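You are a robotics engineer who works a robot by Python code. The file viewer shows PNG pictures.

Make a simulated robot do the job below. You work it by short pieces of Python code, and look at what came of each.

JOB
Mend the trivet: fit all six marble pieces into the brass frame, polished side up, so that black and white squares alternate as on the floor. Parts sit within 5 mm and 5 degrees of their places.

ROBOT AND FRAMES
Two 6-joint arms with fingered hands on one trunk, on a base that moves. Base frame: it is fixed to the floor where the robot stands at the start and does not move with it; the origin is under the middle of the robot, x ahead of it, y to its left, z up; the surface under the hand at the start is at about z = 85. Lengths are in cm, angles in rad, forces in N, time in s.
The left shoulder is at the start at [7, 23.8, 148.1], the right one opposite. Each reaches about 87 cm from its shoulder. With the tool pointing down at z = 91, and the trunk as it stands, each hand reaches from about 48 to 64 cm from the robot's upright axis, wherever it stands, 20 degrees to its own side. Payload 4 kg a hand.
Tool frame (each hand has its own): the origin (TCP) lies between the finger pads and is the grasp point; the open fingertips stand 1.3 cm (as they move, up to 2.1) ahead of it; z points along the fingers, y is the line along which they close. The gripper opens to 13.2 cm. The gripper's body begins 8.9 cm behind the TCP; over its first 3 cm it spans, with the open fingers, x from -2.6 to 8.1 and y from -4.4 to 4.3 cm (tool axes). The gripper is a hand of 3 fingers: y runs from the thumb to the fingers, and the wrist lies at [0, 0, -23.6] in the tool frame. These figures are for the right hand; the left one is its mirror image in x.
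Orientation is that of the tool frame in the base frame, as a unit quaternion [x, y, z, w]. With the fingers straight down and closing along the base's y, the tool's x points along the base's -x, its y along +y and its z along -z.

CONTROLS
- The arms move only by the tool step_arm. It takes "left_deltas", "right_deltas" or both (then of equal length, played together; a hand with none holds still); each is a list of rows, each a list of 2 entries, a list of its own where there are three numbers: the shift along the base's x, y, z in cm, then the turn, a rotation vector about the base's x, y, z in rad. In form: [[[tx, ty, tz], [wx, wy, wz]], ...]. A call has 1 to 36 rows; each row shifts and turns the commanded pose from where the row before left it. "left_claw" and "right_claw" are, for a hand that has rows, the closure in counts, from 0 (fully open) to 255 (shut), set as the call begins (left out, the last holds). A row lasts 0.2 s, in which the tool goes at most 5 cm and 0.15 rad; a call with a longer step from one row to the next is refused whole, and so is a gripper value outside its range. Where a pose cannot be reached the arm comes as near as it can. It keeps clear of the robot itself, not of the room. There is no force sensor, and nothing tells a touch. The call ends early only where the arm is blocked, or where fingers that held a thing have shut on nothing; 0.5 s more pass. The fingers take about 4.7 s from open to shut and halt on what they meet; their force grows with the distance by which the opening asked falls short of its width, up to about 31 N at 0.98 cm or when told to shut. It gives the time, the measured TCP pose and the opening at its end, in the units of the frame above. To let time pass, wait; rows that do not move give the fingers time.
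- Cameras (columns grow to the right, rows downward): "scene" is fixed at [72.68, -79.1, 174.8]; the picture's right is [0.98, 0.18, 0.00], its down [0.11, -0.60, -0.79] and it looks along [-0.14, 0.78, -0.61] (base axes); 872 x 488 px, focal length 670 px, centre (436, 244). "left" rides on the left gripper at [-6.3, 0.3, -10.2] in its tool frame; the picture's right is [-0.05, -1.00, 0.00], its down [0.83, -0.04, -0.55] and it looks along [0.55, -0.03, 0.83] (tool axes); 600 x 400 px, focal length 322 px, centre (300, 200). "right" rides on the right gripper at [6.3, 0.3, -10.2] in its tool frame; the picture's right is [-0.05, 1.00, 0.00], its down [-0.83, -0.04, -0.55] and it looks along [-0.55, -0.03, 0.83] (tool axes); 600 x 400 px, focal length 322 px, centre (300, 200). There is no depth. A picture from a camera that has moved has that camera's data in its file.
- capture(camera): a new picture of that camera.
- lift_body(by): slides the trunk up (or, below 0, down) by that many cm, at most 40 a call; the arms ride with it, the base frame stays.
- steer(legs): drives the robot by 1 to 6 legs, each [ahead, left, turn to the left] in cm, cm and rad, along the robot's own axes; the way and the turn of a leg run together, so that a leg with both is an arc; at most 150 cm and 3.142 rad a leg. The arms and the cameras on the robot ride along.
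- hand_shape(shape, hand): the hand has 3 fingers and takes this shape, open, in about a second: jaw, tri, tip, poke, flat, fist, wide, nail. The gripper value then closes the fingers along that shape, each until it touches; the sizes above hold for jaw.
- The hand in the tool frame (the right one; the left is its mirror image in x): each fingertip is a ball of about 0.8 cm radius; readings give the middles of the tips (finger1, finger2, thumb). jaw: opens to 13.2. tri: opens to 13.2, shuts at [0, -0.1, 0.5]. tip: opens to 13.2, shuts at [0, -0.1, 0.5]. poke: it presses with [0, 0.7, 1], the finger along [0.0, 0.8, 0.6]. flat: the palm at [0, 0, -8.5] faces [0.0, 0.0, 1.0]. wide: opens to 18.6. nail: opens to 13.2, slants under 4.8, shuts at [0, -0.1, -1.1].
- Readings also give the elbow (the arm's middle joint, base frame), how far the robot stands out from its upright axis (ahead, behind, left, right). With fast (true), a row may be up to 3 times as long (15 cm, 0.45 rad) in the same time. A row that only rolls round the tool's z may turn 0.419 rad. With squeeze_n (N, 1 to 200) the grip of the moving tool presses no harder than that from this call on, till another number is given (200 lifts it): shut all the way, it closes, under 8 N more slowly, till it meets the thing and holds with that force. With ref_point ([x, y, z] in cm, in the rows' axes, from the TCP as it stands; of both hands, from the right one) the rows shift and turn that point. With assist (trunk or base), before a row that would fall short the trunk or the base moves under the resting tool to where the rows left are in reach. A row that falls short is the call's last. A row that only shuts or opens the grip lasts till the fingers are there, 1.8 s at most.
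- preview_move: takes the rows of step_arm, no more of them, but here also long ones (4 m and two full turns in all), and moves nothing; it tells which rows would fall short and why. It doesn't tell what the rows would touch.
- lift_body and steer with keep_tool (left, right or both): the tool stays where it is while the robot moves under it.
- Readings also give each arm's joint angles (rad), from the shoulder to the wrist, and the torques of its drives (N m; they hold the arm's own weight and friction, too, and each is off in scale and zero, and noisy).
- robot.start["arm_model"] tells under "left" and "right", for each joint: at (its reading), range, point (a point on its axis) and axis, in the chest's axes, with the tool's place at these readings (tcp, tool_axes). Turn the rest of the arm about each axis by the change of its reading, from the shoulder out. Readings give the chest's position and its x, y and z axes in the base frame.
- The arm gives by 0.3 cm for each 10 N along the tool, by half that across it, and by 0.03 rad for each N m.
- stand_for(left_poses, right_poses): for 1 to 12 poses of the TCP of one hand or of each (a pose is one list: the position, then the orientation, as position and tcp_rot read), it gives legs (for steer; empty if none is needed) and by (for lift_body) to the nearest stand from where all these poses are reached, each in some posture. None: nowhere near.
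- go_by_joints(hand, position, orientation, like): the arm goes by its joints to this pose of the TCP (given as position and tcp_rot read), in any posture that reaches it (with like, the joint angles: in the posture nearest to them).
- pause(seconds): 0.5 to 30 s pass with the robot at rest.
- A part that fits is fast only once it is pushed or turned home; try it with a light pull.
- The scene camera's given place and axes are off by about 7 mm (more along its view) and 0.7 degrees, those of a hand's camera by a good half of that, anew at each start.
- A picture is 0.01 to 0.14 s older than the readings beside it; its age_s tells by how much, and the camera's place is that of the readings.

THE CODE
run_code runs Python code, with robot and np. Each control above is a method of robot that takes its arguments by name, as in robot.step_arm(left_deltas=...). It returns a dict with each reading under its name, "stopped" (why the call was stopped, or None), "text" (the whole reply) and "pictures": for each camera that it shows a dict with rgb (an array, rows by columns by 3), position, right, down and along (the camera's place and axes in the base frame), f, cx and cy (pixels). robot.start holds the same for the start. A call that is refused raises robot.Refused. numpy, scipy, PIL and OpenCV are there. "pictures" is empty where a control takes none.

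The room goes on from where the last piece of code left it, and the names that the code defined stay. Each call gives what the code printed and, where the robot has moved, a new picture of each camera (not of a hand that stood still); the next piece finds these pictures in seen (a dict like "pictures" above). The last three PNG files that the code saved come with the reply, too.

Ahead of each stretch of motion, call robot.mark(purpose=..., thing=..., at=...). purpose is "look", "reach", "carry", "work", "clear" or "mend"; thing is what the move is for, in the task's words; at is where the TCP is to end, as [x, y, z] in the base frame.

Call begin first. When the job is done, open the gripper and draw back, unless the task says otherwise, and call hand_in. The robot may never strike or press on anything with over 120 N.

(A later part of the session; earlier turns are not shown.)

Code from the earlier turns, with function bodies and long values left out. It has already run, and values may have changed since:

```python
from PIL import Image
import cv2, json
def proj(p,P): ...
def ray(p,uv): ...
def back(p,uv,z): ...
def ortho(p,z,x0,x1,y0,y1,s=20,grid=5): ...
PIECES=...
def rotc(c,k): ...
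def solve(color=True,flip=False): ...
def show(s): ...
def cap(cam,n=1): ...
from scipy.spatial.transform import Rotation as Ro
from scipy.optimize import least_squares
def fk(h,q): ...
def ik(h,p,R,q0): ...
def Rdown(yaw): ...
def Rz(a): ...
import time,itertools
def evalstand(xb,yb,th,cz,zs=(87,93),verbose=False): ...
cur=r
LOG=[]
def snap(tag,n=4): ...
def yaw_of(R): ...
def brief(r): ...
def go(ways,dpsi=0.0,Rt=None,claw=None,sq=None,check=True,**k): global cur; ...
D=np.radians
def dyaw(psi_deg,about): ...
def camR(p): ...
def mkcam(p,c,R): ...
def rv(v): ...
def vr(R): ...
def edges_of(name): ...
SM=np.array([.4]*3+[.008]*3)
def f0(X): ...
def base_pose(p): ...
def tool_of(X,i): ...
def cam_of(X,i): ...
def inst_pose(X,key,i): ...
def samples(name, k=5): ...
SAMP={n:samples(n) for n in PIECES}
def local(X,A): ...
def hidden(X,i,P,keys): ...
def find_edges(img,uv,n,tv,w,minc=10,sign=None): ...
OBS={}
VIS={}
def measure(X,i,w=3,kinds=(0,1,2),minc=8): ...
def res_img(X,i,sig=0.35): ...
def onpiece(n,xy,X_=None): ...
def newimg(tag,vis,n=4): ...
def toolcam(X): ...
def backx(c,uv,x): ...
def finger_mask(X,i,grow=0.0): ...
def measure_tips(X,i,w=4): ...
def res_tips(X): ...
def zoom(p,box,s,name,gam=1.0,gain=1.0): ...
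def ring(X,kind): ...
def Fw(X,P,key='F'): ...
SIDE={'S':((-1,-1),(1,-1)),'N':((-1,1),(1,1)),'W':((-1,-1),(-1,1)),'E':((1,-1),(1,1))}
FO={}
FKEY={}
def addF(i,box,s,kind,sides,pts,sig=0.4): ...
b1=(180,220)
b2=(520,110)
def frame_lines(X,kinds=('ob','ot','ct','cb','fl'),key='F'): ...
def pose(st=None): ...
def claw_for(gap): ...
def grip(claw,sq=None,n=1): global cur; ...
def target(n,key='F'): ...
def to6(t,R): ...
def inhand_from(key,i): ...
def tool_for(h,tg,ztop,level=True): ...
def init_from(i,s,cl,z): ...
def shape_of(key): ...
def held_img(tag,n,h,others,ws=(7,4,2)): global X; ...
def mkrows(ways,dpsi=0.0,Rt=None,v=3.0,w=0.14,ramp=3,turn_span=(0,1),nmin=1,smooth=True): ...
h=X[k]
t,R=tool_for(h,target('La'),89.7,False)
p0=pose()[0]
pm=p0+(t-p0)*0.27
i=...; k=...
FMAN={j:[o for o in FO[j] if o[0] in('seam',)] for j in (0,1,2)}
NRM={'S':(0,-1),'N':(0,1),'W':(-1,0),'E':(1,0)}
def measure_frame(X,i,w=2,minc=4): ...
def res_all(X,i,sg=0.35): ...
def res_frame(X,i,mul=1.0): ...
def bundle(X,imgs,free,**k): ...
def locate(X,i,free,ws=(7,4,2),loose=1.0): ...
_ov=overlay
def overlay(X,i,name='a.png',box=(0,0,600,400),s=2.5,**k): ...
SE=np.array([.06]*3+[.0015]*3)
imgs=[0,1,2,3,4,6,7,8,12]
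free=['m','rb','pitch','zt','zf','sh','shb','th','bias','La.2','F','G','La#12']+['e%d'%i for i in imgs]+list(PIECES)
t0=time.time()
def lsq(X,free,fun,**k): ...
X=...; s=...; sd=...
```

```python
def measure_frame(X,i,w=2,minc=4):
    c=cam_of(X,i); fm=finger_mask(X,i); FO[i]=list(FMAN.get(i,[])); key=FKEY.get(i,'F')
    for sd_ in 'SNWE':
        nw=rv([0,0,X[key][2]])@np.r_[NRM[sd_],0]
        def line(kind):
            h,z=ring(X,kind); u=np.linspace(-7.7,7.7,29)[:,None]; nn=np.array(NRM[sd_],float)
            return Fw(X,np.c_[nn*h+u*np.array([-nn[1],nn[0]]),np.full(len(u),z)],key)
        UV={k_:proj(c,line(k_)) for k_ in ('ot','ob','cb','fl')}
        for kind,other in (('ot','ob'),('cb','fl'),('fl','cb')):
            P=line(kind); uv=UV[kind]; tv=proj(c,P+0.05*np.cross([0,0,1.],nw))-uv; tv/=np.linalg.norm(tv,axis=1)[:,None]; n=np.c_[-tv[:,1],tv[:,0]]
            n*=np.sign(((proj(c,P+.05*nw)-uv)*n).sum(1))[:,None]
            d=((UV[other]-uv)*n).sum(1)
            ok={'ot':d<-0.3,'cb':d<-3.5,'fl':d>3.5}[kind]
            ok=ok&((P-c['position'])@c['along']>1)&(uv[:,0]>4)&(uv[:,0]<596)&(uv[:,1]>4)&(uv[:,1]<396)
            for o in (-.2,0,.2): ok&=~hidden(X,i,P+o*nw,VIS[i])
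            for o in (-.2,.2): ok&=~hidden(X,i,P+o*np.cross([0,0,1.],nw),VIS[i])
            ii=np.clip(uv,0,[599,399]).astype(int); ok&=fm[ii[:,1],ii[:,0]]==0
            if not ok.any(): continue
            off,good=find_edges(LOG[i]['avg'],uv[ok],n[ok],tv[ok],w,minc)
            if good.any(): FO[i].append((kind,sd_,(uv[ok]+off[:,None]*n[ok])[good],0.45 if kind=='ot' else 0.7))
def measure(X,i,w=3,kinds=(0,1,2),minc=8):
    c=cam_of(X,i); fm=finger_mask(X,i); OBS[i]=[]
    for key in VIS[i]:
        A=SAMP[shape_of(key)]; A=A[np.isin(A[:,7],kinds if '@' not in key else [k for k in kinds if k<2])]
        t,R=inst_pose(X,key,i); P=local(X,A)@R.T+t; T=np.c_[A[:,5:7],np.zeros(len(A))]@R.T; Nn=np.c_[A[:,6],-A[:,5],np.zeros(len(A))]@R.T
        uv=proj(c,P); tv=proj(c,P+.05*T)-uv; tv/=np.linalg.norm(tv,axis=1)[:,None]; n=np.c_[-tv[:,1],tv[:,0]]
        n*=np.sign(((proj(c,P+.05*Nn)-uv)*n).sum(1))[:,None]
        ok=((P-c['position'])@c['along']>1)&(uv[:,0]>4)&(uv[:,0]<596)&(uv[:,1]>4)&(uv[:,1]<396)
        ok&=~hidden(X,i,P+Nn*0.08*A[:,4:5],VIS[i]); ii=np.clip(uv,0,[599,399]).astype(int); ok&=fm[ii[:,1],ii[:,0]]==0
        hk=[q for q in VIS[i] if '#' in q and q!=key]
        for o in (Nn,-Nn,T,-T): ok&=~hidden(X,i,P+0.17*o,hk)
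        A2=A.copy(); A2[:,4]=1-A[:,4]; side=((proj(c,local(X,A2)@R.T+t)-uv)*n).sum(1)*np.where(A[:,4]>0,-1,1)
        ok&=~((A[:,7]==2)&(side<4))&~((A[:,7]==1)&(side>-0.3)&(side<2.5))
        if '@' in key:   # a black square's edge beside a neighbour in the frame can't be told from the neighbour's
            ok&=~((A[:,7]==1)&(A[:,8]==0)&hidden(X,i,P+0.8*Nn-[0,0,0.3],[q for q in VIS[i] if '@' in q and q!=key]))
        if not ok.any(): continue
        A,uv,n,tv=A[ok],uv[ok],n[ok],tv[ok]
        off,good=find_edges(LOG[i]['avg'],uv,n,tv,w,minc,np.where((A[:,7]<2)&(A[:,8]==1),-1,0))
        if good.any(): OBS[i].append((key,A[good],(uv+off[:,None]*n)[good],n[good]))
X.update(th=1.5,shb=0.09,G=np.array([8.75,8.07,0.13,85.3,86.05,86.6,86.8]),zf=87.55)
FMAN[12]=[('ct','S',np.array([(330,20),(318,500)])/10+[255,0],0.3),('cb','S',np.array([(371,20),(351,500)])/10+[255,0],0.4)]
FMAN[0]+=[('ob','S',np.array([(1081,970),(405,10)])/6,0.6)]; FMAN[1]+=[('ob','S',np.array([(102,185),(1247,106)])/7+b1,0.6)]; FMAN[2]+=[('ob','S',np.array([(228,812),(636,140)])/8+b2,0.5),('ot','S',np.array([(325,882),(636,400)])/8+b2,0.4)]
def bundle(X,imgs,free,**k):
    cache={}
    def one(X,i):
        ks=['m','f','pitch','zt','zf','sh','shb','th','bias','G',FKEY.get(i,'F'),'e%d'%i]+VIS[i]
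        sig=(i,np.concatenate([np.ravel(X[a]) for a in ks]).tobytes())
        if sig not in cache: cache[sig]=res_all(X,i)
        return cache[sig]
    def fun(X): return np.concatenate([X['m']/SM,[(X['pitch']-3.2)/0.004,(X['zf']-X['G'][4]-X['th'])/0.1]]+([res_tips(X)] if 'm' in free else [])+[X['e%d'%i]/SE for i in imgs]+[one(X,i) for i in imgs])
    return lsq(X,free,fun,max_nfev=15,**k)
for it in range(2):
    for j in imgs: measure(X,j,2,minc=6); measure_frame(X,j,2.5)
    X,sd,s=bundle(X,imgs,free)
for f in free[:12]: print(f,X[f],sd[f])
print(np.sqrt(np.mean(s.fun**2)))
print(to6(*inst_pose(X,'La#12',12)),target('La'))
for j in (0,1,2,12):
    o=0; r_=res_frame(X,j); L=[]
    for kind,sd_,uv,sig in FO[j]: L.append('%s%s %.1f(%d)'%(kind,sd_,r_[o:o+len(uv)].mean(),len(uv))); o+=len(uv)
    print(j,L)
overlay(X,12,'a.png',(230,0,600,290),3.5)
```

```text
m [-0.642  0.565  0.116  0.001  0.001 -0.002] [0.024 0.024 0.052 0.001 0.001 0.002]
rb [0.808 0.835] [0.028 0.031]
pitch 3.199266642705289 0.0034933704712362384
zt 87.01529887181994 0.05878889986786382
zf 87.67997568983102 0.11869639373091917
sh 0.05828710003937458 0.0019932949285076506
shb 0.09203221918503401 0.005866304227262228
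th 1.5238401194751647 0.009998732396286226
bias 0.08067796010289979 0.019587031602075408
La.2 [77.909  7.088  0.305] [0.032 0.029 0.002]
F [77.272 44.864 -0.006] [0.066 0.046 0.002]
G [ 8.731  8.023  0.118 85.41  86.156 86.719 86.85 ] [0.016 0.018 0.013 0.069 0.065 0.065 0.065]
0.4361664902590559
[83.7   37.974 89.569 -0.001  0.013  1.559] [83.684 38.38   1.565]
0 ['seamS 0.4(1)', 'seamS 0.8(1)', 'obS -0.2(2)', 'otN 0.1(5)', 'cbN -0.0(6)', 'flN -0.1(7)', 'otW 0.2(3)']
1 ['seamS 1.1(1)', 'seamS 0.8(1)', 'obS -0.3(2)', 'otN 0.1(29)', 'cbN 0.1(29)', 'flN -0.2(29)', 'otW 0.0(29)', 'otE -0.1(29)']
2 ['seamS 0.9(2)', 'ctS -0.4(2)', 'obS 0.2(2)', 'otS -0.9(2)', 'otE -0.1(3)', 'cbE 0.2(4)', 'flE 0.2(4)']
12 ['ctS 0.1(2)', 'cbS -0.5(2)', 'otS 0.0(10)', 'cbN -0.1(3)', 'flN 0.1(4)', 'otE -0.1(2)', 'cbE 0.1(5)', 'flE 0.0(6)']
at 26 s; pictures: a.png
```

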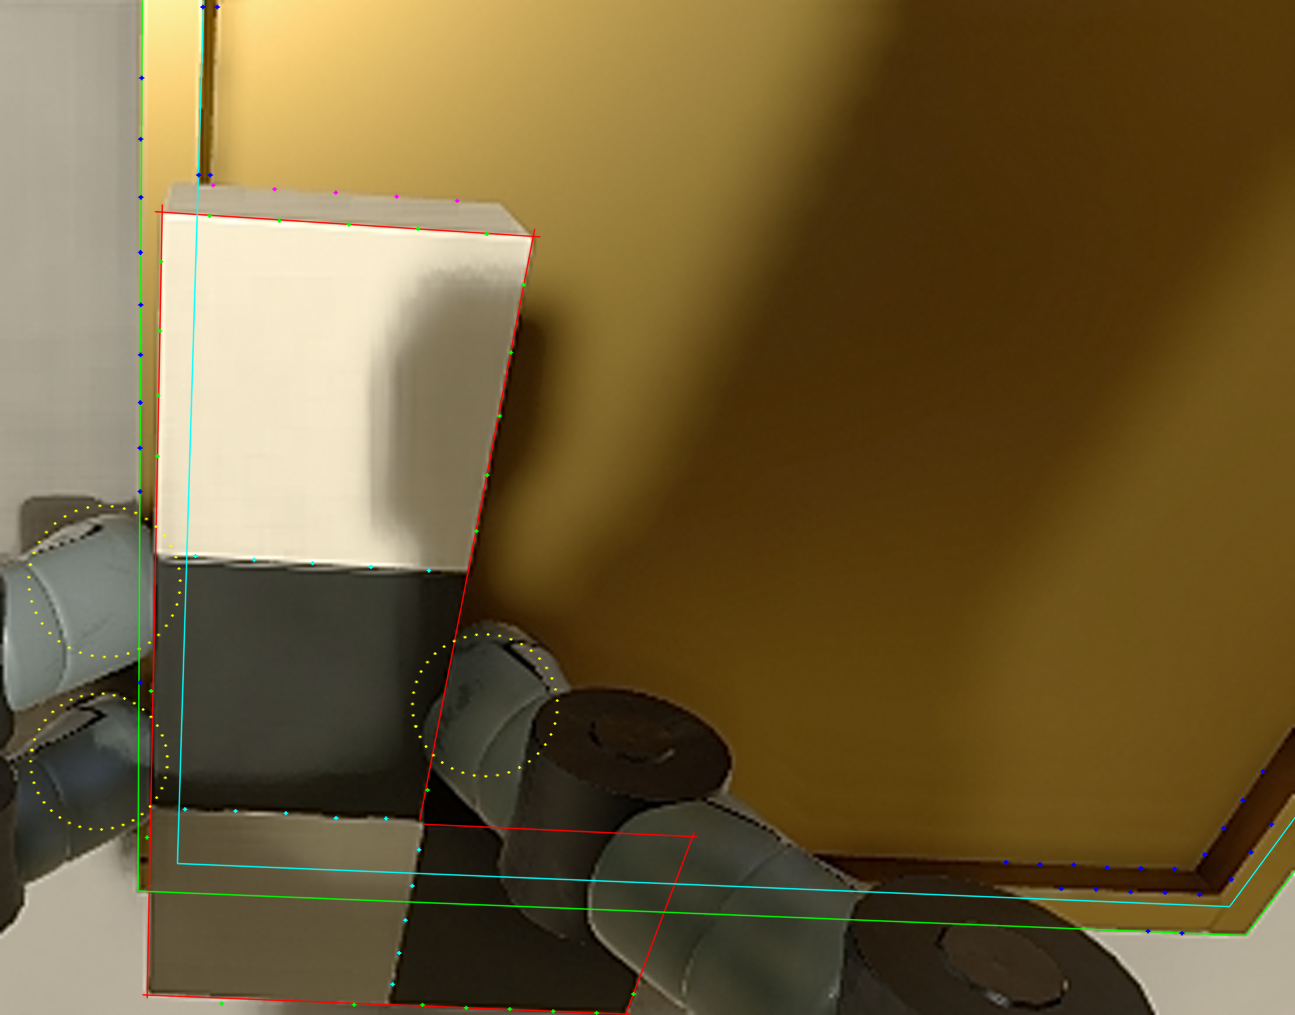

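```python
BIAS={'La':(.025,-.025),'N':(.025,.025),'L5':(-.025,.025),'V':(-.025,-.025),'T':(-.02,0),'Lb':(0,0)}
MOVES=[]
def cen(n): return np.mean(list(PIECES[n]),0)*X['pitch']
def err(n,k,i):
    t,R=inst_pose(X,k,i); tg=target(n); c=np.r_[cen(n),-X['th']]
    e=(t+R@c)-(np.r_[tg[:2],0]+Rz(tg[2])@np.r_[cen(n),0]); w=to6(t,R); da=(w[5]-tg[2]+np.pi)%(2*np.pi)-np.pi
    zb=[(t+R@np.array([(x+a)*3.2,(y+b)*3.2,-X['th']]))[2] for x,y in PIECES[n] for a in(-.5,.5) for b in(-.5,.5)]
    print('   ERR dx %.3f dy %.3f  dyaw %.2f deg  tilt %s  bottom z %.2f..%.2f'%(e[0],e[1],np.degrees(da),w[3:5],min(zb),max(zb)))
    return e,da
def align(n,zbot,others,level=True,v=0.6,gain=1.0):
    global i,k
    t,R=tool_for(X[k],target(n),zbot+X['th'],level); p0,R0_=pose()
    t[:2]=p0[:2]+gain*(t-p0)[:2]
    go([t],0,R,v=v)
    i,k=held_img('align '+n,n,X[k],others,ws=(4,2.5,2)); p1,R1=pose()
    MOVES.append((t-p0,p1-p0,vr(R@R0_.T),vr(R1@R0_.T))); print('   asked',MOVES[-1][0],MOVES[-1][2],'got',MOVES[-1][1],MOVES[-1][3])
    return err(n,k,i)
i,k=12,'La#12'; err('La',k,i)
align('La',87.15,['T'])
overlay(X,i,'a.png')
```

```text
ERR dx 0.027 dy -0.420  dyaw -0.33 deg  tilt [-0.001  0.013]  bottom z 88.02..88.15
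2 rows
stopped None t 26.9 p [80.96 38.38 88.46] psi 0.34 z axis [ 0.014  0.002 -1.   ] gap 2.6 tips [[-1.24, 2.03, 0.54], [1.14, 2.13, 0.52], [0.03, -2.23, 0.4]] 
 q [0.206, 0.764, 0.0, 1.134, 0.745, -1.442, -1.401] tq [9.1, 11.3, 0.17, 5.15, -0.07, 0.05, 0.04] chest [16.16, 6.52, 140.17]
13 align La in hand [ 2.862  0.043  0.154 -0.003  0.008  1.562] +- [0.006 0.006 0.012 0.004 0.003 0.001] 
   world [83.699 38.349 88.695 -0.003 -0.004  1.568] tool [80.84  38.288 88.506] n [('La#13', 47), ('T', 16)] rms 0.64
   asked [-0.039  0.415 -0.933] [ 0.001 -0.013  0.006] got [ 0.006  0.354 -0.932] [ 0.    -0.018  0.01 ]
   ERR dx 0.045 dy -0.067  dyaw 0.17 deg  tilt [-0.003 -0.004]  bottom z 87.13..87.18
at 27 s; pictures: scene, left, a.png
```

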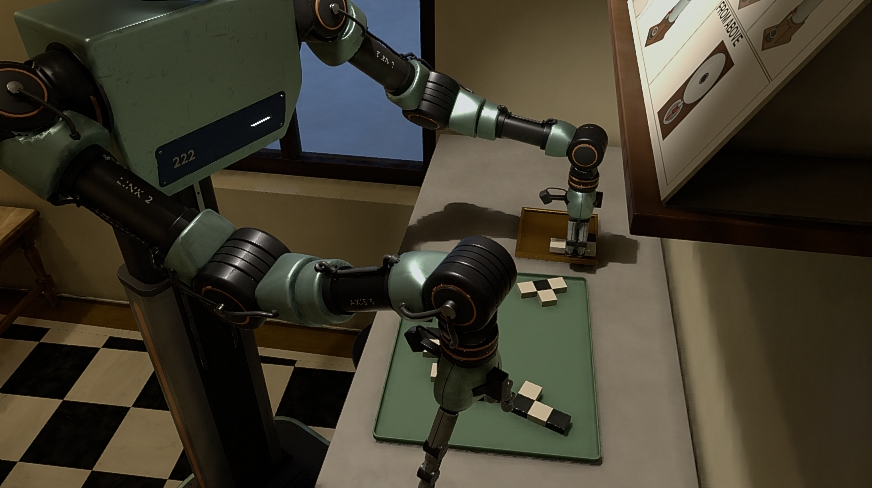

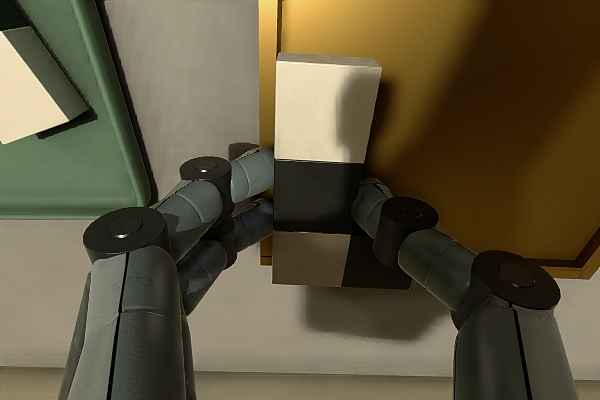

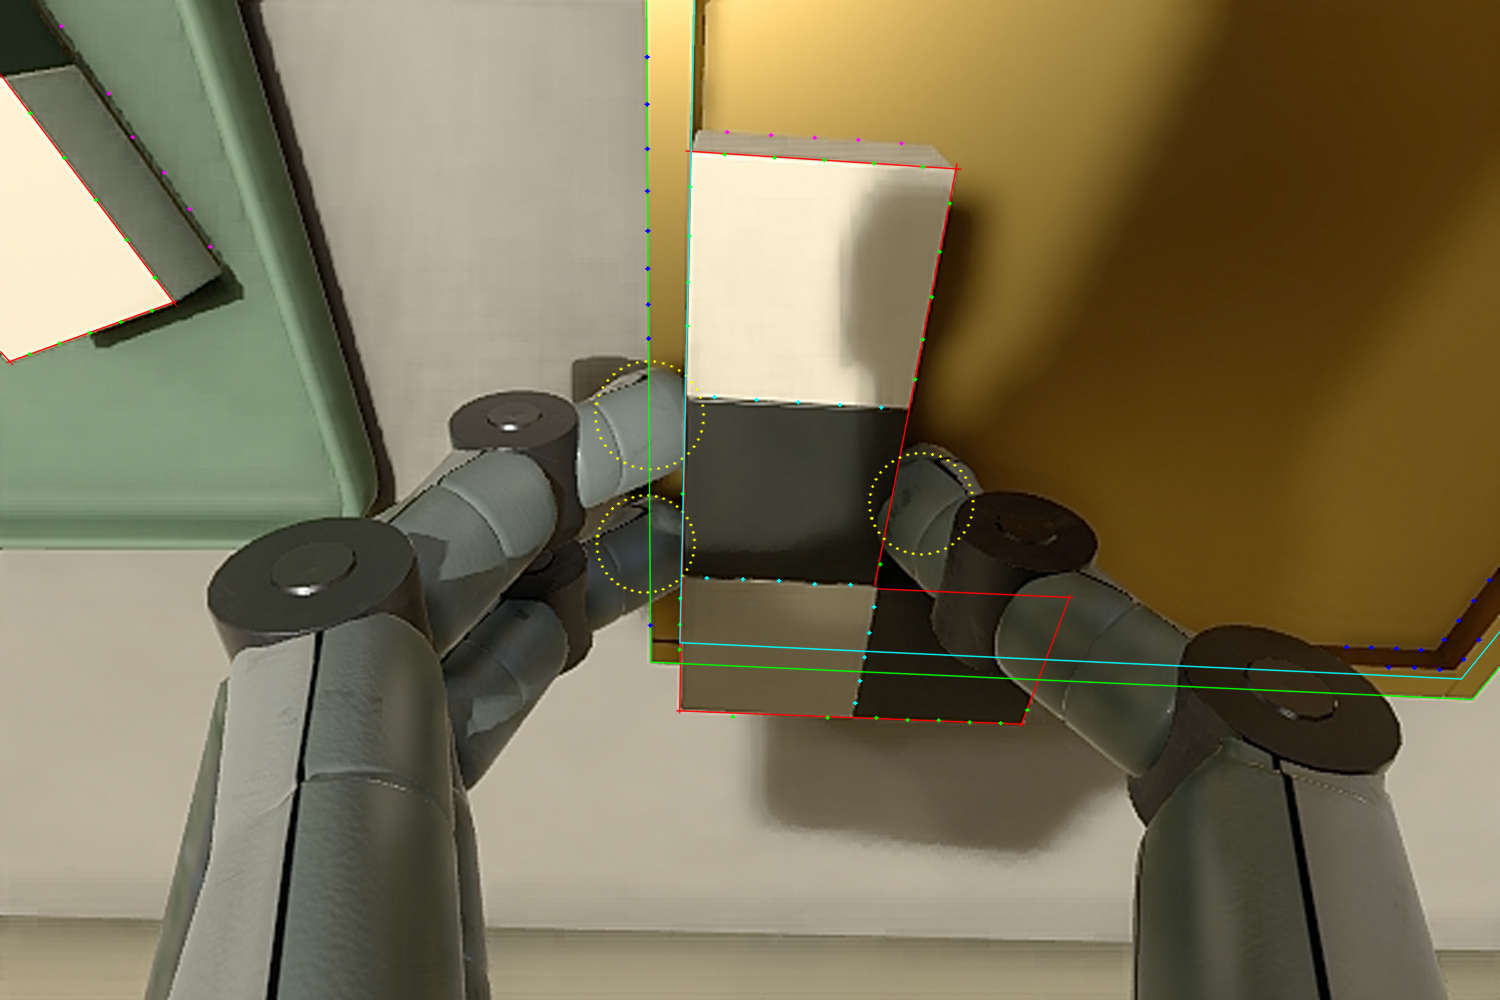

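```python
align('La',86.62,['T'],v=0.35)
overlay(X,i,'a.png')
```

```text
2 rows
stopped None t 27.6 p [80.98 38.36 88.27] psi 0.23 z axis [ 0.01   0.008 -1.   ] gap 2.61 tips [[-1.24, 2.03, 0.54], [1.14, 2.13, 0.52], [0.03, -2.23, 0.4]] 
 q [0.216, 0.756, 0.0, 1.114, 0.73, -1.438, -1.412] tq [7.94, 10.19, 0.19, 3.29, -0.16, -0.08, -0.05] chest [16.05, 6.53, 140.07]
14 align La in hand [ 2.866  0.053  0.135 -0.005  0.015  1.562] +- [0.006 0.005 0.011 0.004 0.002 0.001] 
   world [83.769 38.432 88.405  0.003  0.005  1.567] tool [80.905 38.366 88.241] n [('La#14', 47), ('T', 14)] rms 0.57
   asked [-0.041  0.065 -0.539] [ 0.003  0.004 -0.003] got [ 0.065  0.078 -0.265] [ 0.008  0.002 -0.001]
   ERR dx 0.102 dy 0.028  dyaw 0.10 deg  tilt [0.003 0.005]  bottom z 86.87..86.92
at 28 s; pictures: scene, a.png
```

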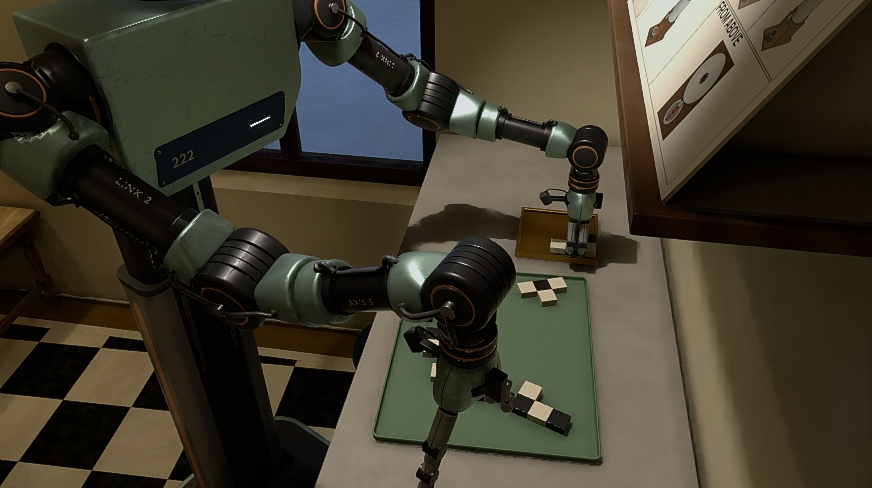

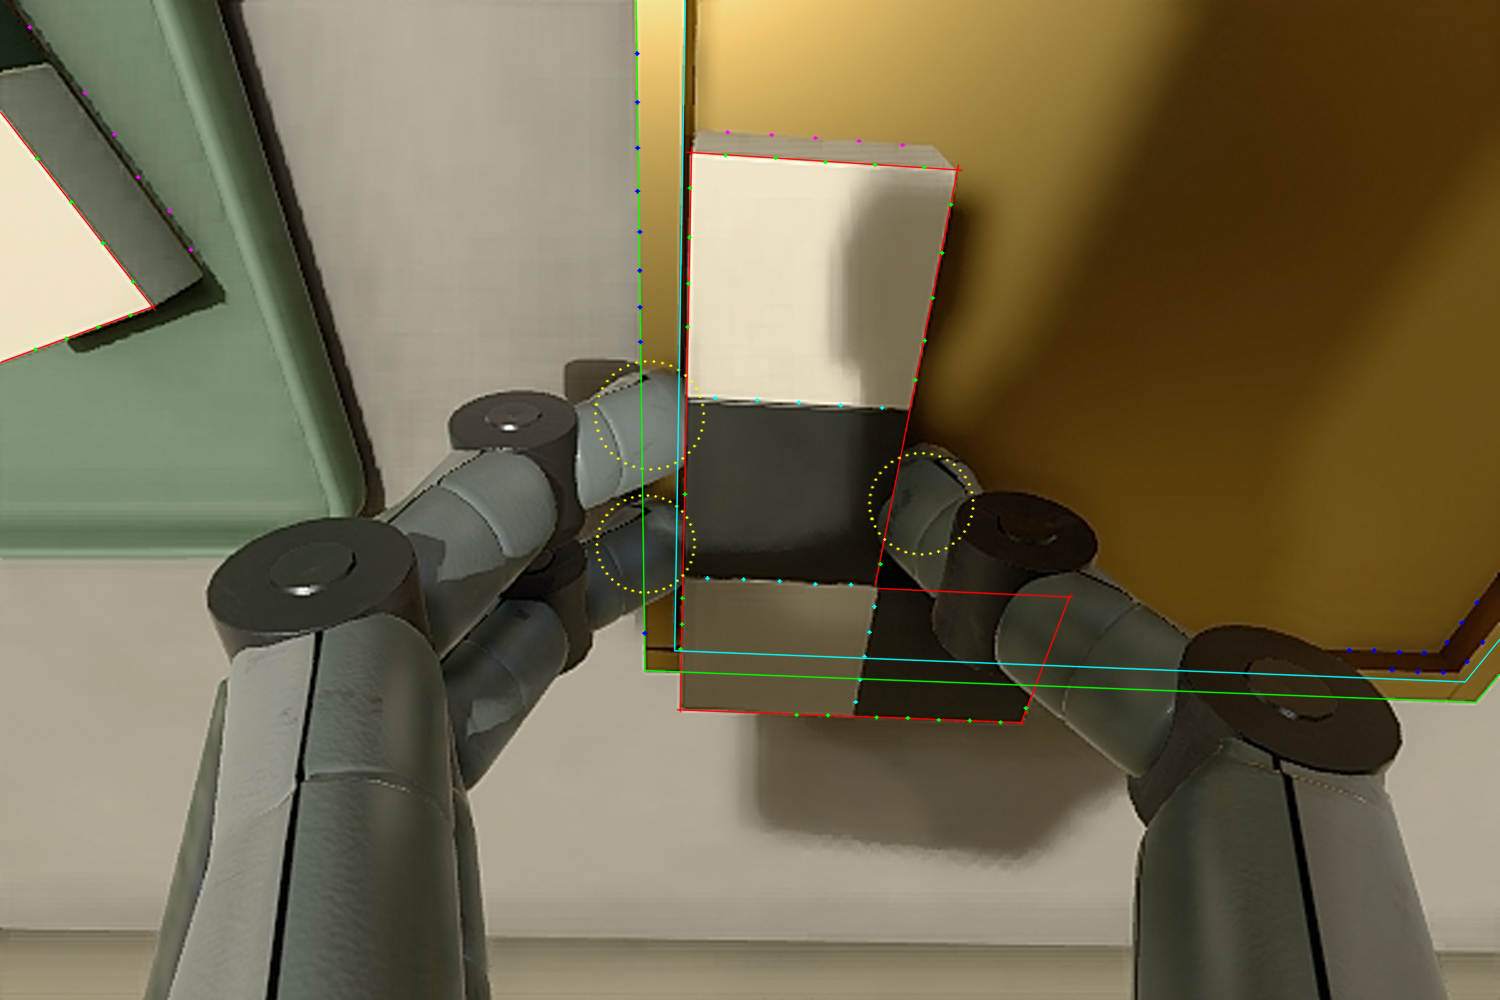

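```python
def nudge(n,d,others,dr=(0,0,0)):
    global i,k,cur
    p0,R0_=pose()
    cur=robot.step_arm(left_deltas=[[list(map(float,d)),list(map(float,dr))]]); brief(cur)
    i,k=held_img('nudge '+n,n,X[k],others,ws=(4,2.5,2)); p1,R1=pose()
    MOVES.append((np.array(d),p1-p0,np.array(dr),vr(R1@R0_.T))); print('   asked',MOVES[-1][0],MOVES[-1][2],'got',MOVES[-1][1],MOVES[-1][3])
    return err(n,k,i)
e,da=nudge('La',[-0.10,-0.01,0.17],['T'])
```

```text
stopped None t 27.9 p [80.98 38.36 88.27] psi 0.23 z axis [ 0.008  0.006 -1.   ] gap 2.61 tips [[-1.24, 2.03, 0.54], [1.14, 2.13, 0.52], [0.03, -2.23, 0.4]] 
 q [0.216, 0.756, 0.0, 1.114, 0.731, -1.44, -1.412] tq [7.69, 11.24, 0.22, 4.44, -0.15, -0.25, 0.02] chest [16.08, 6.7, 140.04]
15 nudge La in hand [ 2.865  0.051  0.137 -0.006  0.015  1.561] +- [0.006 0.005 0.011 0.004 0.002 0.001] 
   world [83.767 38.428 88.398  0.     0.007  1.566] tool [80.904 38.363 88.237] n [('La#15', 47), ('T', 14)] rms 0.60
   asked [-0.1  -0.01  0.17] [0 0 0] got [-0.001 -0.003 -0.004] [-0.002  0.002  0.   ]
   ERR dx 0.097 dy 0.021  dyaw 0.06 deg  tilt [0.    0.007]  bottom z 86.86..86.93
at 28 s; pictures: scene
```

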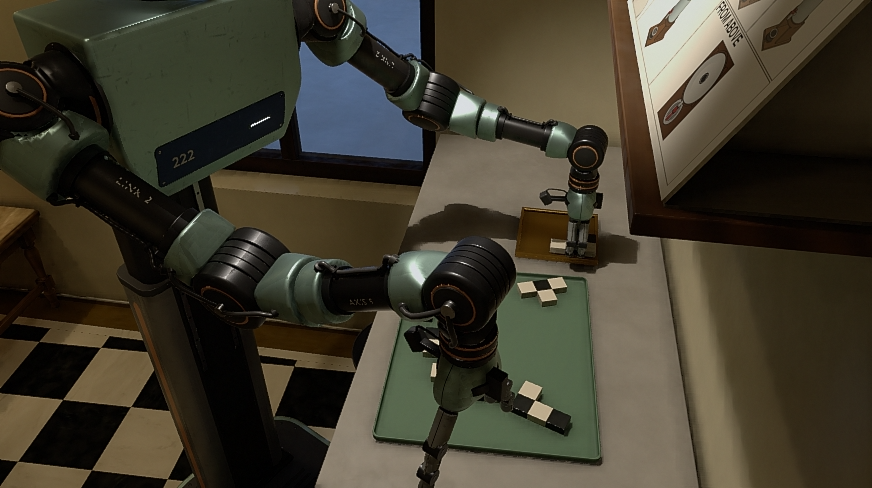

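```python
i,k=held_img('again','La',X[k],['T'],ws=(4,2.5,2)); err('La',k,i); print(LOG[-1]['position'],LOG[-2]['position'],LOG[-3]['position'])
```

```text
16 again in hand [ 2.865  0.051  0.137 -0.006  0.015  1.561] +- [0.006 0.005 0.011 0.004 0.002 0.001] 
   world [83.767 38.428 88.398  0.     0.007  1.566] tool [80.904 38.363 88.237] n [('La#16', 47), ('T', 14)] rms 0.60
   ERR dx 0.097 dy 0.021  dyaw 0.06 deg  tilt [0.    0.007]  bottom z 86.86..86.93
[74.63 37.92 98.35] [74.63 37.92 98.35] [74.62 37.9  98.34]
at 28 s; pictures: none, as the robot has not moved
```

```python
e,da=nudge('La',[0.03,0.0,0.13],['T'])
```

```text
stopped None t 28.4 p [80.88 38.54 88.24] psi 0.34 z axis [ 0.008  0.008 -1.   ] gap 2.61 tips [[-1.24, 2.03, 0.54], [1.14, 2.13, 0.52], [0.03, -2.23, 0.4]] 
 q [0.211, 0.759, 0.0, 1.122, 0.735, -1.442, -1.407] tq [8.57, 11.04, 0.13, 4.93, -0.05, -0.14, 0.03] chest [15.99, 6.61, 140.15]
17 nudge La in hand [ 2.865  0.049  0.134 -0.004  0.015  1.561] +- [0.006 0.005 0.011 0.004 0.002 0.001] 
   world [83.682 38.522 88.407  0.004  0.007  1.567] tool [80.819 38.456 88.249] n [('La#17', 48), ('T', 14)] rms 0.59
   asked [0.03 0.   0.13] [0 0 0] got [-0.085  0.094  0.012] [0.001 0.    0.001]
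   ERR dx 0.011 dy 0.119  dyaw 0.09 deg  tilt [0.004 0.007]  bottom z 86.87..86.95
at 28 s; pictures: scene
```

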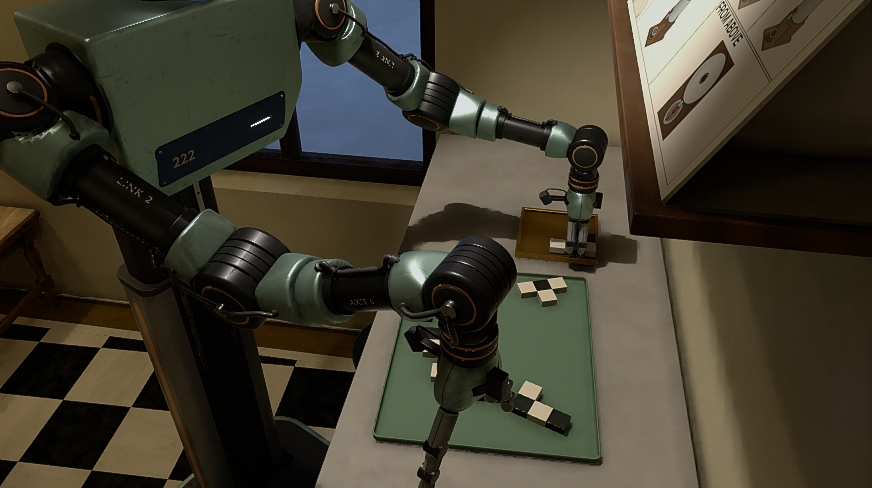

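```python
e,da=nudge('La',[-0.01,-0.09,0.01],['T'])
def placed_img(tag,n,others,w0=None):
    global X,i
    i=newimg(tag,[]); kk='%s!%d'%(n,i); tg=target(n) if w0 is None else w0
    X[kk]=np.array([tg[0],tg[1],X['zf'],0,0,tg[2]]); VIS[i]=[kk]+list(others)
    X,sd,s=locate(X,i,['e%d'%i,kk]); print(i,tag,X[kk],sd[kk],'tool',tool_of(X,i)[0],[(o[0],len(o[1])) for o in OBS[i]],'rms %.2f'%np.sqrt(np.mean(s.fun**2))); err(n,kk,i)
    return kk
if abs(e[0])<0.07 and abs(e[1])<0.08:
    robot.mark(purpose='clear',thing='marble piece (short L with white corner)',at=(pose()[0]+[0,0,3]).tolist())
    grip(claw_for(4.0))
    kk=placed_img('La down','La',['T']); overlay(X,i)
```

```text
stopped None t 28.9 p [80.95 38.41 88.19] psi 0.23 z axis [ 0.008  0.01  -1.   ] gap 2.61 tips [[-1.24, 2.03, 0.54], [1.14, 2.13, 0.52], [0.03, -2.23, 0.4]] 
 q [0.213, 0.757, 0.0, 1.121, 0.73, -1.442, -1.407] tq [9.82, 10.9, 0.23, 4.65, -0.06, -0.01, -0.03] chest [15.98, 6.61, 140.15]
18 nudge La in hand [ 2.866  0.052  0.132 -0.002  0.015  1.561] +- [0.006 0.005 0.011 0.004 0.002 0.001] 
   world [83.725 38.454 88.409  0.007  0.007  1.567] tool [80.861 38.387 88.253] n [('La#18', 47), ('T', 14)] rms 0.61
   asked [-0.01 -0.09  0.01] [0 0 0] got [ 0.042 -0.069  0.004] [ 0.001 -0.    -0.001]
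   ERR dx 0.055 dy 0.056  dyaw 0.08 deg  tilt [0.007 0.007]  bottom z 86.86..86.95
stopped None t 30.1 p [81.05 38.44 88.27] psi 0.23 z axis [ 0.01  0.01 -1.  ] gap 3.87 tips [[-1.22, 2.83, 0.51], [1.13, 2.88, 0.48], [-0.04, -2.88, 0.46]] 
 q [0.211, 0.757, 0.0, 1.126, 0.73, -1.443, -1.403] tq [8.63, 11.12, 0.2, 4.57, 0.04, 0.01, 0.0] chest [15.98, 6.6, 140.16]
19 La down [83.657 38.426 87.701  0.001  0.001  1.574] [0.011 0.008 0.015 0.005 0.003 0.001] tool [80.854 38.284 88.291] [('La!19', 55), ('T', 16)] rms 0.62
   ERR dx -0.011 dy 0.002  dyaw 0.50 deg  tilt [0.001 0.001]  bottom z 86.17..86.19
at 30 s; pictures: scene, left, a.png
```

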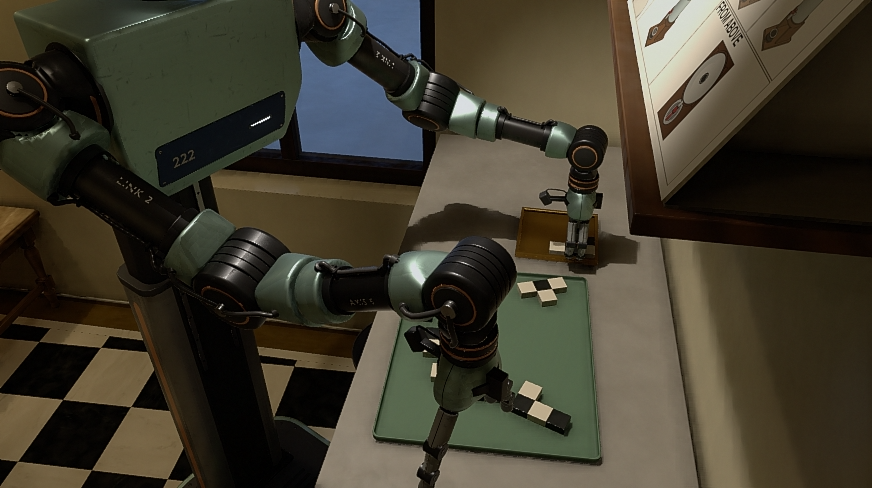

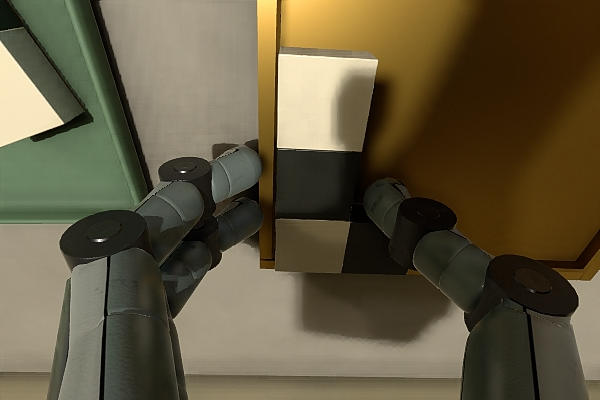

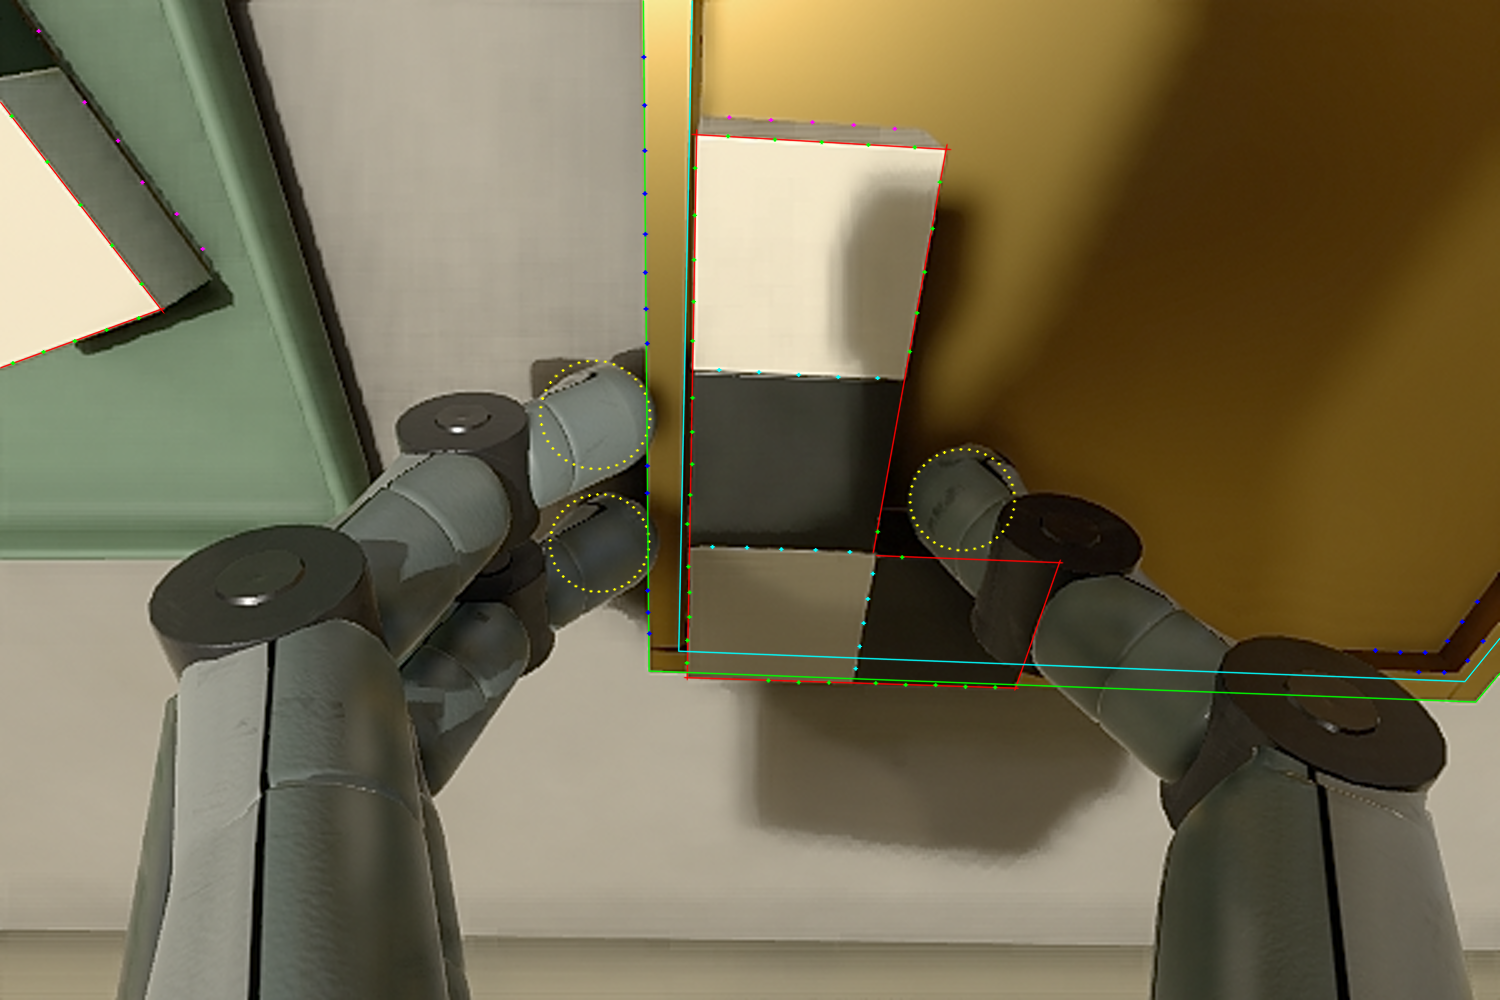

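```python
X['La@']=X[kk][[0,1,5]]; VIS[i]=['La@','T']; X['zf']=87.69; KEYIMG=[0,1,2,3,4,6,7,8,12,13,19]
GR={'N':((5.75,-1.6),180,6.3),'L5':((3.95,0),0,3.1),'V':((2.75,0),0,3.1),'T':((0,-1.6),180,6.3),'Lb':((2.75,0),0,3.1)}
def gpose(n):
    return onpiece(n,GR[shape_of(n)][0]), np.degrees(X[n][2])+GR[shape_of(n)][1]
g,psi=gpose('N')
robot.mark(purpose='reach',thing='marble piece (zigzag)',at=[g[0],g[1],86.9])
p0=pose()[0]; tt=np.array([g[0],g[1],89.6]); u=(tt-p0); u[2]=0; u/=np.linalg.norm(u)
ways=[p0+[0,0,2.2],p0+u*5+[0,0,3.8],tt-u*4+[0,0,2.0],tt]
rows=mkrows(ways,dyaw(psi,180),Rdown(D(psi)),v=3.5,turn_span=(0.03,0.99)); print(len(rows),robot.preview_move(left_deltas=rows)['text'])
go(ways,dyaw(psi,180),Rdown(D(psi)),claw=claw_for(7.5),v=3.5,turn_span=(0.03,0.99))
i=newimg('overN',['N','V','L5','Lb'])
X,sd,s=locate(X,i,['e%d'%i],loose=1.5); print(X['e%d'%i],tool_of(X,i)[0],g,np.degrees(yaw_of(tool_of(X,i)[1])),psi,np.sqrt(np.mean(s.fun**2)))
overlay(X,i)
```

```text
26 left hand would fall short: row 24, 25, 26 (row 24: the arm would meet the robot's body; short by 2.0 cm and 0.14 rad; no clear posture reaches the last pose from here; it does with the base -10.0 cm ahead and 0.0 to the left; it does with the tool turned by [-0.262, -0.017, 0.0] rad about the base axes; with assist the robot looks for a place from which the rows are in reach)
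left fingertips at the last pose, as now bent (base frame): [[65.5, 1.7, 89.1], [63.1, 1.6, 89.1], [64.6, -4.1, 89.2]]
26 rows
stopped None t 35.3 p [65.83  2.25 91.23] psi 167.03 z axis [-0.006  0.003 -1.   ] gap 7.57 tips [[-1.24, 4.56, 0.53], [1.26, 4.7, 0.53], [-0.01, -4.61, 0.43]] 
 q [0.175, -0.169, 0.0, 1.665, -0.175, -1.841, 1.789] tq [9.13, -2.85, 0.18, 6.5, -0.04, -0.08, -0.06] chest [16.08, 6.49, 140.05]
[ 0.054 -0.03   0.072 -0.     0.001  0.   ] [65.901  2.305 91.28 ] [64.496 -1.285] 167.07015029772435 183.24151671308078 0.5826902580884358
at 35 s; pictures: scene, left, a.png
```

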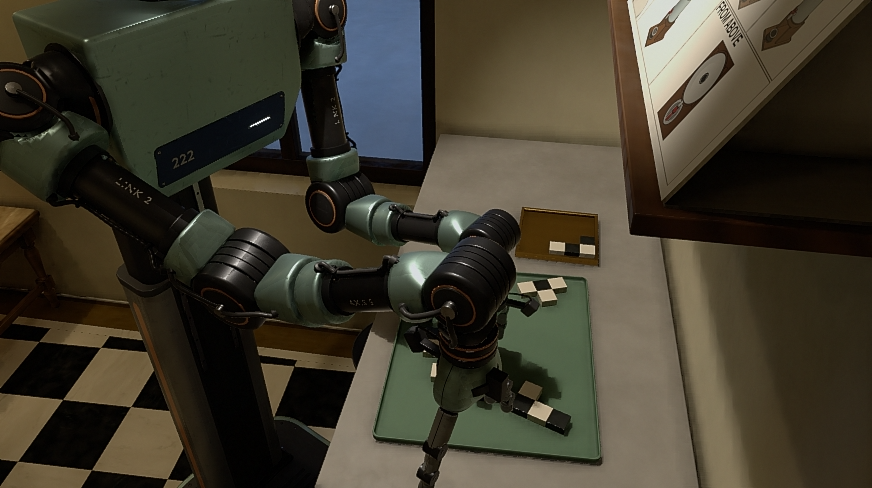

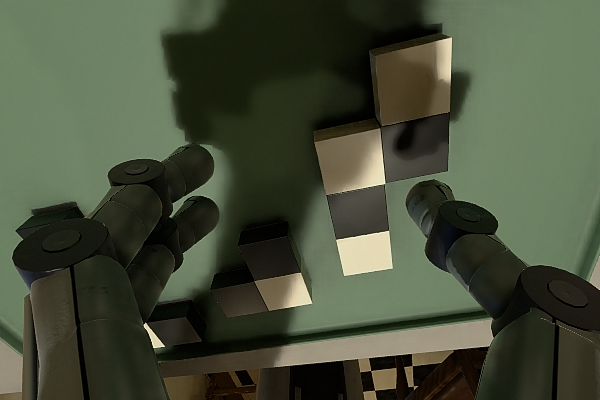

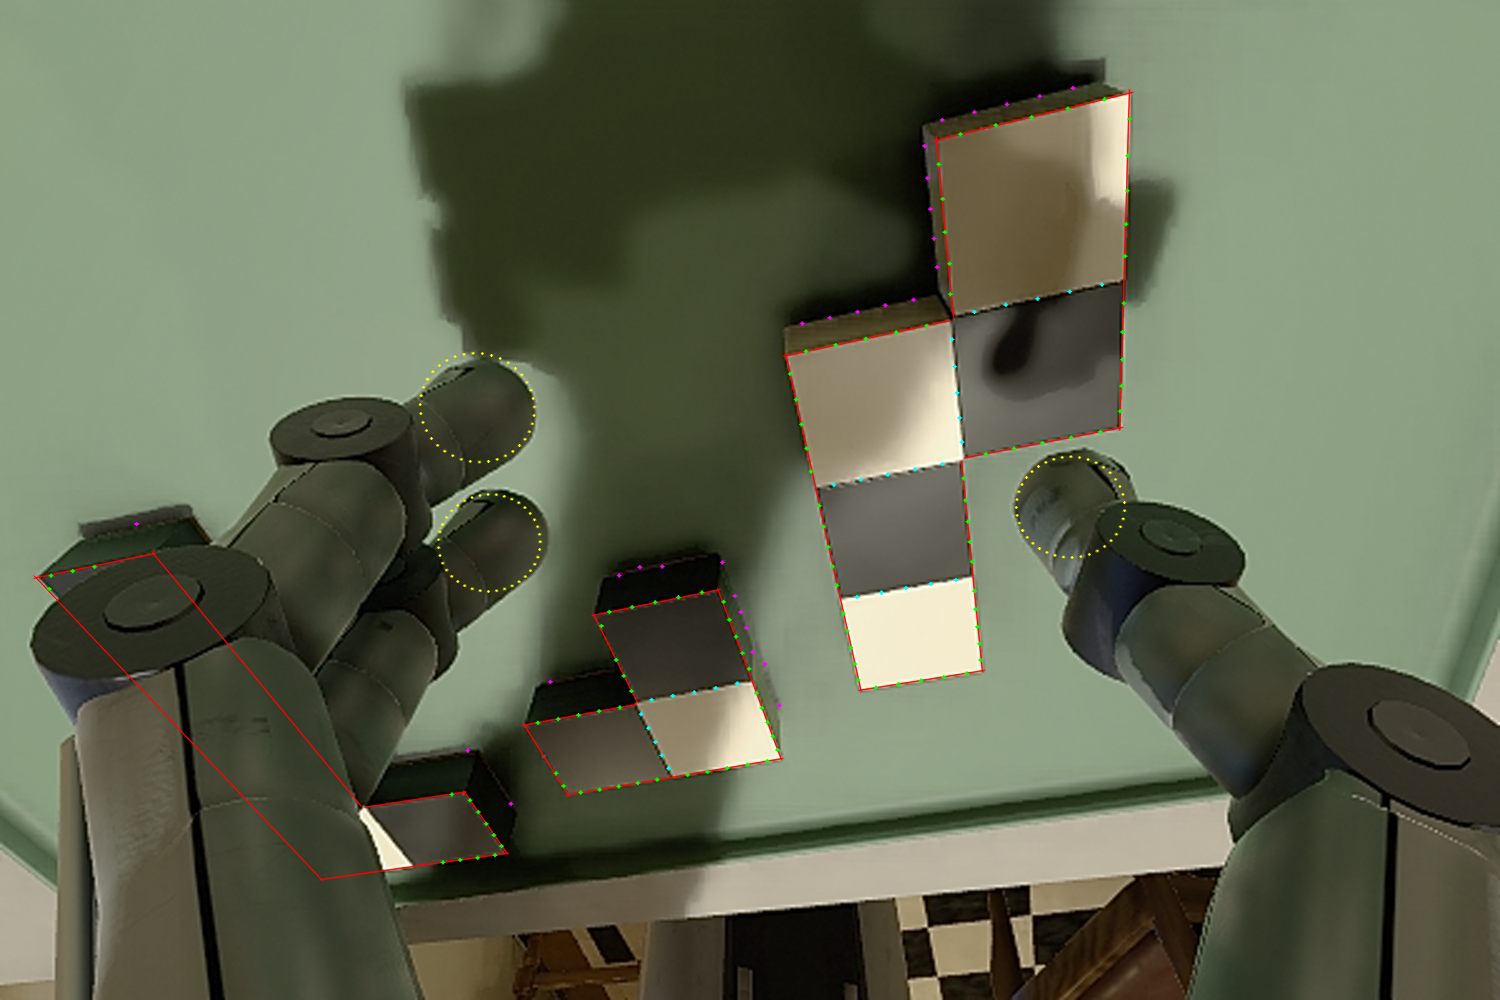

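```python
print(cur['text'][-900:])
KEYIMG.append(i)
def need():
    L=[]
    for n in ('N','L5','V','T','Lb'):
        g,psi=gpose(n); tg=target(n); gf=tg[:2]+Rz(tg[2])[:2,:2]@np.array(GR[n][0]); pf=(np.degrees(tg[2])+GR[n][1]+100)%360-100
        L+=[(n,[*g,86.9],psi),(n,[*g,90.5],psi),('f'+n,[*gf,88.2],pf),('f'+n,[*gf,91.5],pf)]
    return L
def ev(xb,yb,th,cz=140.1,verbose=False):
    out=[]
    for n,p,psi in need():
        pl=Rz(-th)@(np.array(p)-[xb,yb,cz])-[1.0,0,0.3]
        for q0 in ([0.3,0.4,0,1.2,0.4,-1.6,0.0],[0.7,0.3,0,0.6,0.3,-1.4,0.0],[0,0,0,1.9,0,-1.8,0],[-.2,1.1,0,1.2,1.1,-1.2,0]):
            q,e,mg=ik('left',pl,Rdown(np.pi/2),q0)
            if e<.02 and mg.min()>-.3: break
        q[6]+=D(psi)-th-np.pi/2; out.append(q)
        if verbose: print(n,p[2],round(psi),q)
    Q=np.array(out); return Q[:,1].min().round(2),Q[:,1].max().round(2),Q[:,3].min().round(2),Q[:,5].min().round(2),Q[:,6].min().round(2),Q[:,0].min().round(2)
print(ev(15.71,6.94,-0.461,verbose=True))
for xb,yb,th in itertools.product((14.5,15.7),(3,5,6.94),(-0.5,-0.55,-0.6)): print(xb,yb,th,*ev(xb,yb,th))
```

```text
0.18, 6.5, -0.04, -0.08, -0.06]
left_elbow: [37.86, 16.29, 109.65]
left hand out of reach, approached as far as the arm can: row 23 (row 23: the arm would meet the robot's body; short by 0.5 cm and 0.035 rad)
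right_position: [66.93, -30.44, 109.83]
right_tcp_rot: [0.229, 0.973, 0.0, -0.001]
right_finger_gap: 13.19
right_shape: jaw
right_fingertips: [[1.18, 7.43, 0.49], [-1.27, 7.36, 0.43], [-0.07, -7.53, 0.42]]
right_joint angles: [0.873, -0.283, 0.0, 1.133, -0.201, -2.016, -1.44]
right_joint torques: [14.99, -3.12, 0.84, 5.5, 0.03, 0.28, 0.2]
right_elbow: [38.23, -21.35, 122.79]
left joints allow a turn about the tool's z of: [4.712, -1.222]
trunk travel left (down, up): [-84.8, 9.2]
robot x, y, heading: [15.71, 6.94, -0.46]
stands out: [66.6, 26.2, 30.2, 30.5]
chest position: [16.08, 6.49, 140.05]
chest axes: [[0.8955, -0.445, -0.003], [0.445, 0.8955, -0.0005], [0.0029, -0.0008, 1.0]]
N 86.9 183 [ 0.164 -0.252  0.     1.499 -0.248 -1.668  2.106]
N 90.5 183 [ 0.171 -0.276  0.     1.6   -0.276 -1.773  2.08 ]
fN 88.2 90 [ 0.303  0.819  0.     0.838  0.794 -1.358 -0.068]
fN 91.5 90 [ 0.247  0.884  0.     0.971  0.859 -1.428 -0.001]
L5 86.9 3 [-0.327  0.214  0.     2.018  0.206 -1.685 -0.959]
L5 90.5 3 [-0.318  0.252  0.     2.123  0.246 -1.792 -0.917]
fL5 88.2 0 [-0.162  1.051  0.     1.107  1.167 -1.201 -1.546]
fL5 91.5 0 [-1.294  1.965  0.     1.212  2.615 -0.53  -1.813]
V 86.9 5 [-0.1   -0.203  0.     1.816 -0.203 -1.714 -1.073]
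V 90.5 5 [-0.088 -0.229  0.     1.916 -0.235 -1.821 -1.103]
fV 88.2 0 [-0.145  0.899  0.     1.452  0.917 -1.356 -1.211]
fV 91.5 0 [-0.192  1.006  0.     1.543  1.011 -1.366 -1.14 ]
T 86.9 201 [ 0.128  0.492  0.     1.433  0.488 -1.58   2.342]
T 90.5 201 [ 0.124  0.54   0.     1.536  0.54  -1.668  2.389]
fT 88.2 90 [-0.292  1.06   0.     1.385  1.118 -1.195  0.281]
fT 91.5 90 [-0.4    1.215  0.     1.477  1.255 -1.143  0.358]
Lb 86.9 -20 [ 0.621 -0.148  0.     0.845 -0.12  -1.475 -1.362]
Lb 90.5 -20 [ 0.6   -0.158  0.     0.994 -0.129 -1.602 -1.374]
fLb 88.2 -90 [-0.006  0.927  0.     1.151  0.973 -1.321 -3.03 ]
fLb 91.5 -90 [-0.066  1.02   0.     1.254  1.061 -1.346 -2.963]
(np.float64(-0.28), np.float64(1.96), np.float64(0.84), np.float64(-1.82), np.float64(-3.03), np.float64(-1.29))
14.5 3 -0.5 -0.11 1.94 0.57 -1.85 -3.16 -1.43
14.5 3 -0.55 -0.04 1.94 0.62 -1.84 -3.46 -1.37
14.5 3 -0.6 0.03 1.88 0.64 -1.84 -3.12 -1.29
14.5 5 -0.5 -0.16 1.93 0.69 -1.85 -3.1 -1.36
14.5 5 -0.55 -0.09 1.95 0.72 -1.85 -3.35 -1.34
14.5 5 -0.6 -0.02 1.92 0.75 -1.84 -3.05 -1.29
14.5 6.94 -0.5 -0.2 1.93 0.77 -1.84 -3.04 -1.31
14.5 6.94 -0.55 -0.14 1.92 0.8 -1.85 -3.01 -1.32
14.5 6.94 -0.6 -0.07 1.77 0.83 -1.85 -2.99 -1.23
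15.7 3 -0.5 -0.13 1.94 0.71 -1.85 -3.11 -1.37
15.7 3 -0.55 -0.06 1.88 0.74 -1.84 -3.36 -1.27
15.7 3 -0.6 0.01 1.72 0.76 -1.84 -3.25 -1.14
15.7 5 -0.5 -0.18 1.97 0.8 -1.84 -3.05 -1.35
15.7 5 -0.55 -0.12 1.89 0.83 -1.85 -3.25 -1.24
15.7 5 -0.6 -0.04 1.85 0.85 -1.84 -3.13 -1.24
15.7 6.94 -0.5 -0.23 1.87 0.87 -1.83 -3.0 -1.23
15.7 6.94 -0.55 -0.16 1.91 0.9 -1.84 -3.16 -1.27
15.7 6.94 -0.6 -0.1 2.01 0.92 -1.85 -3.46 -1.44
at 35 s; pictures: none, as the robot has not moved
```

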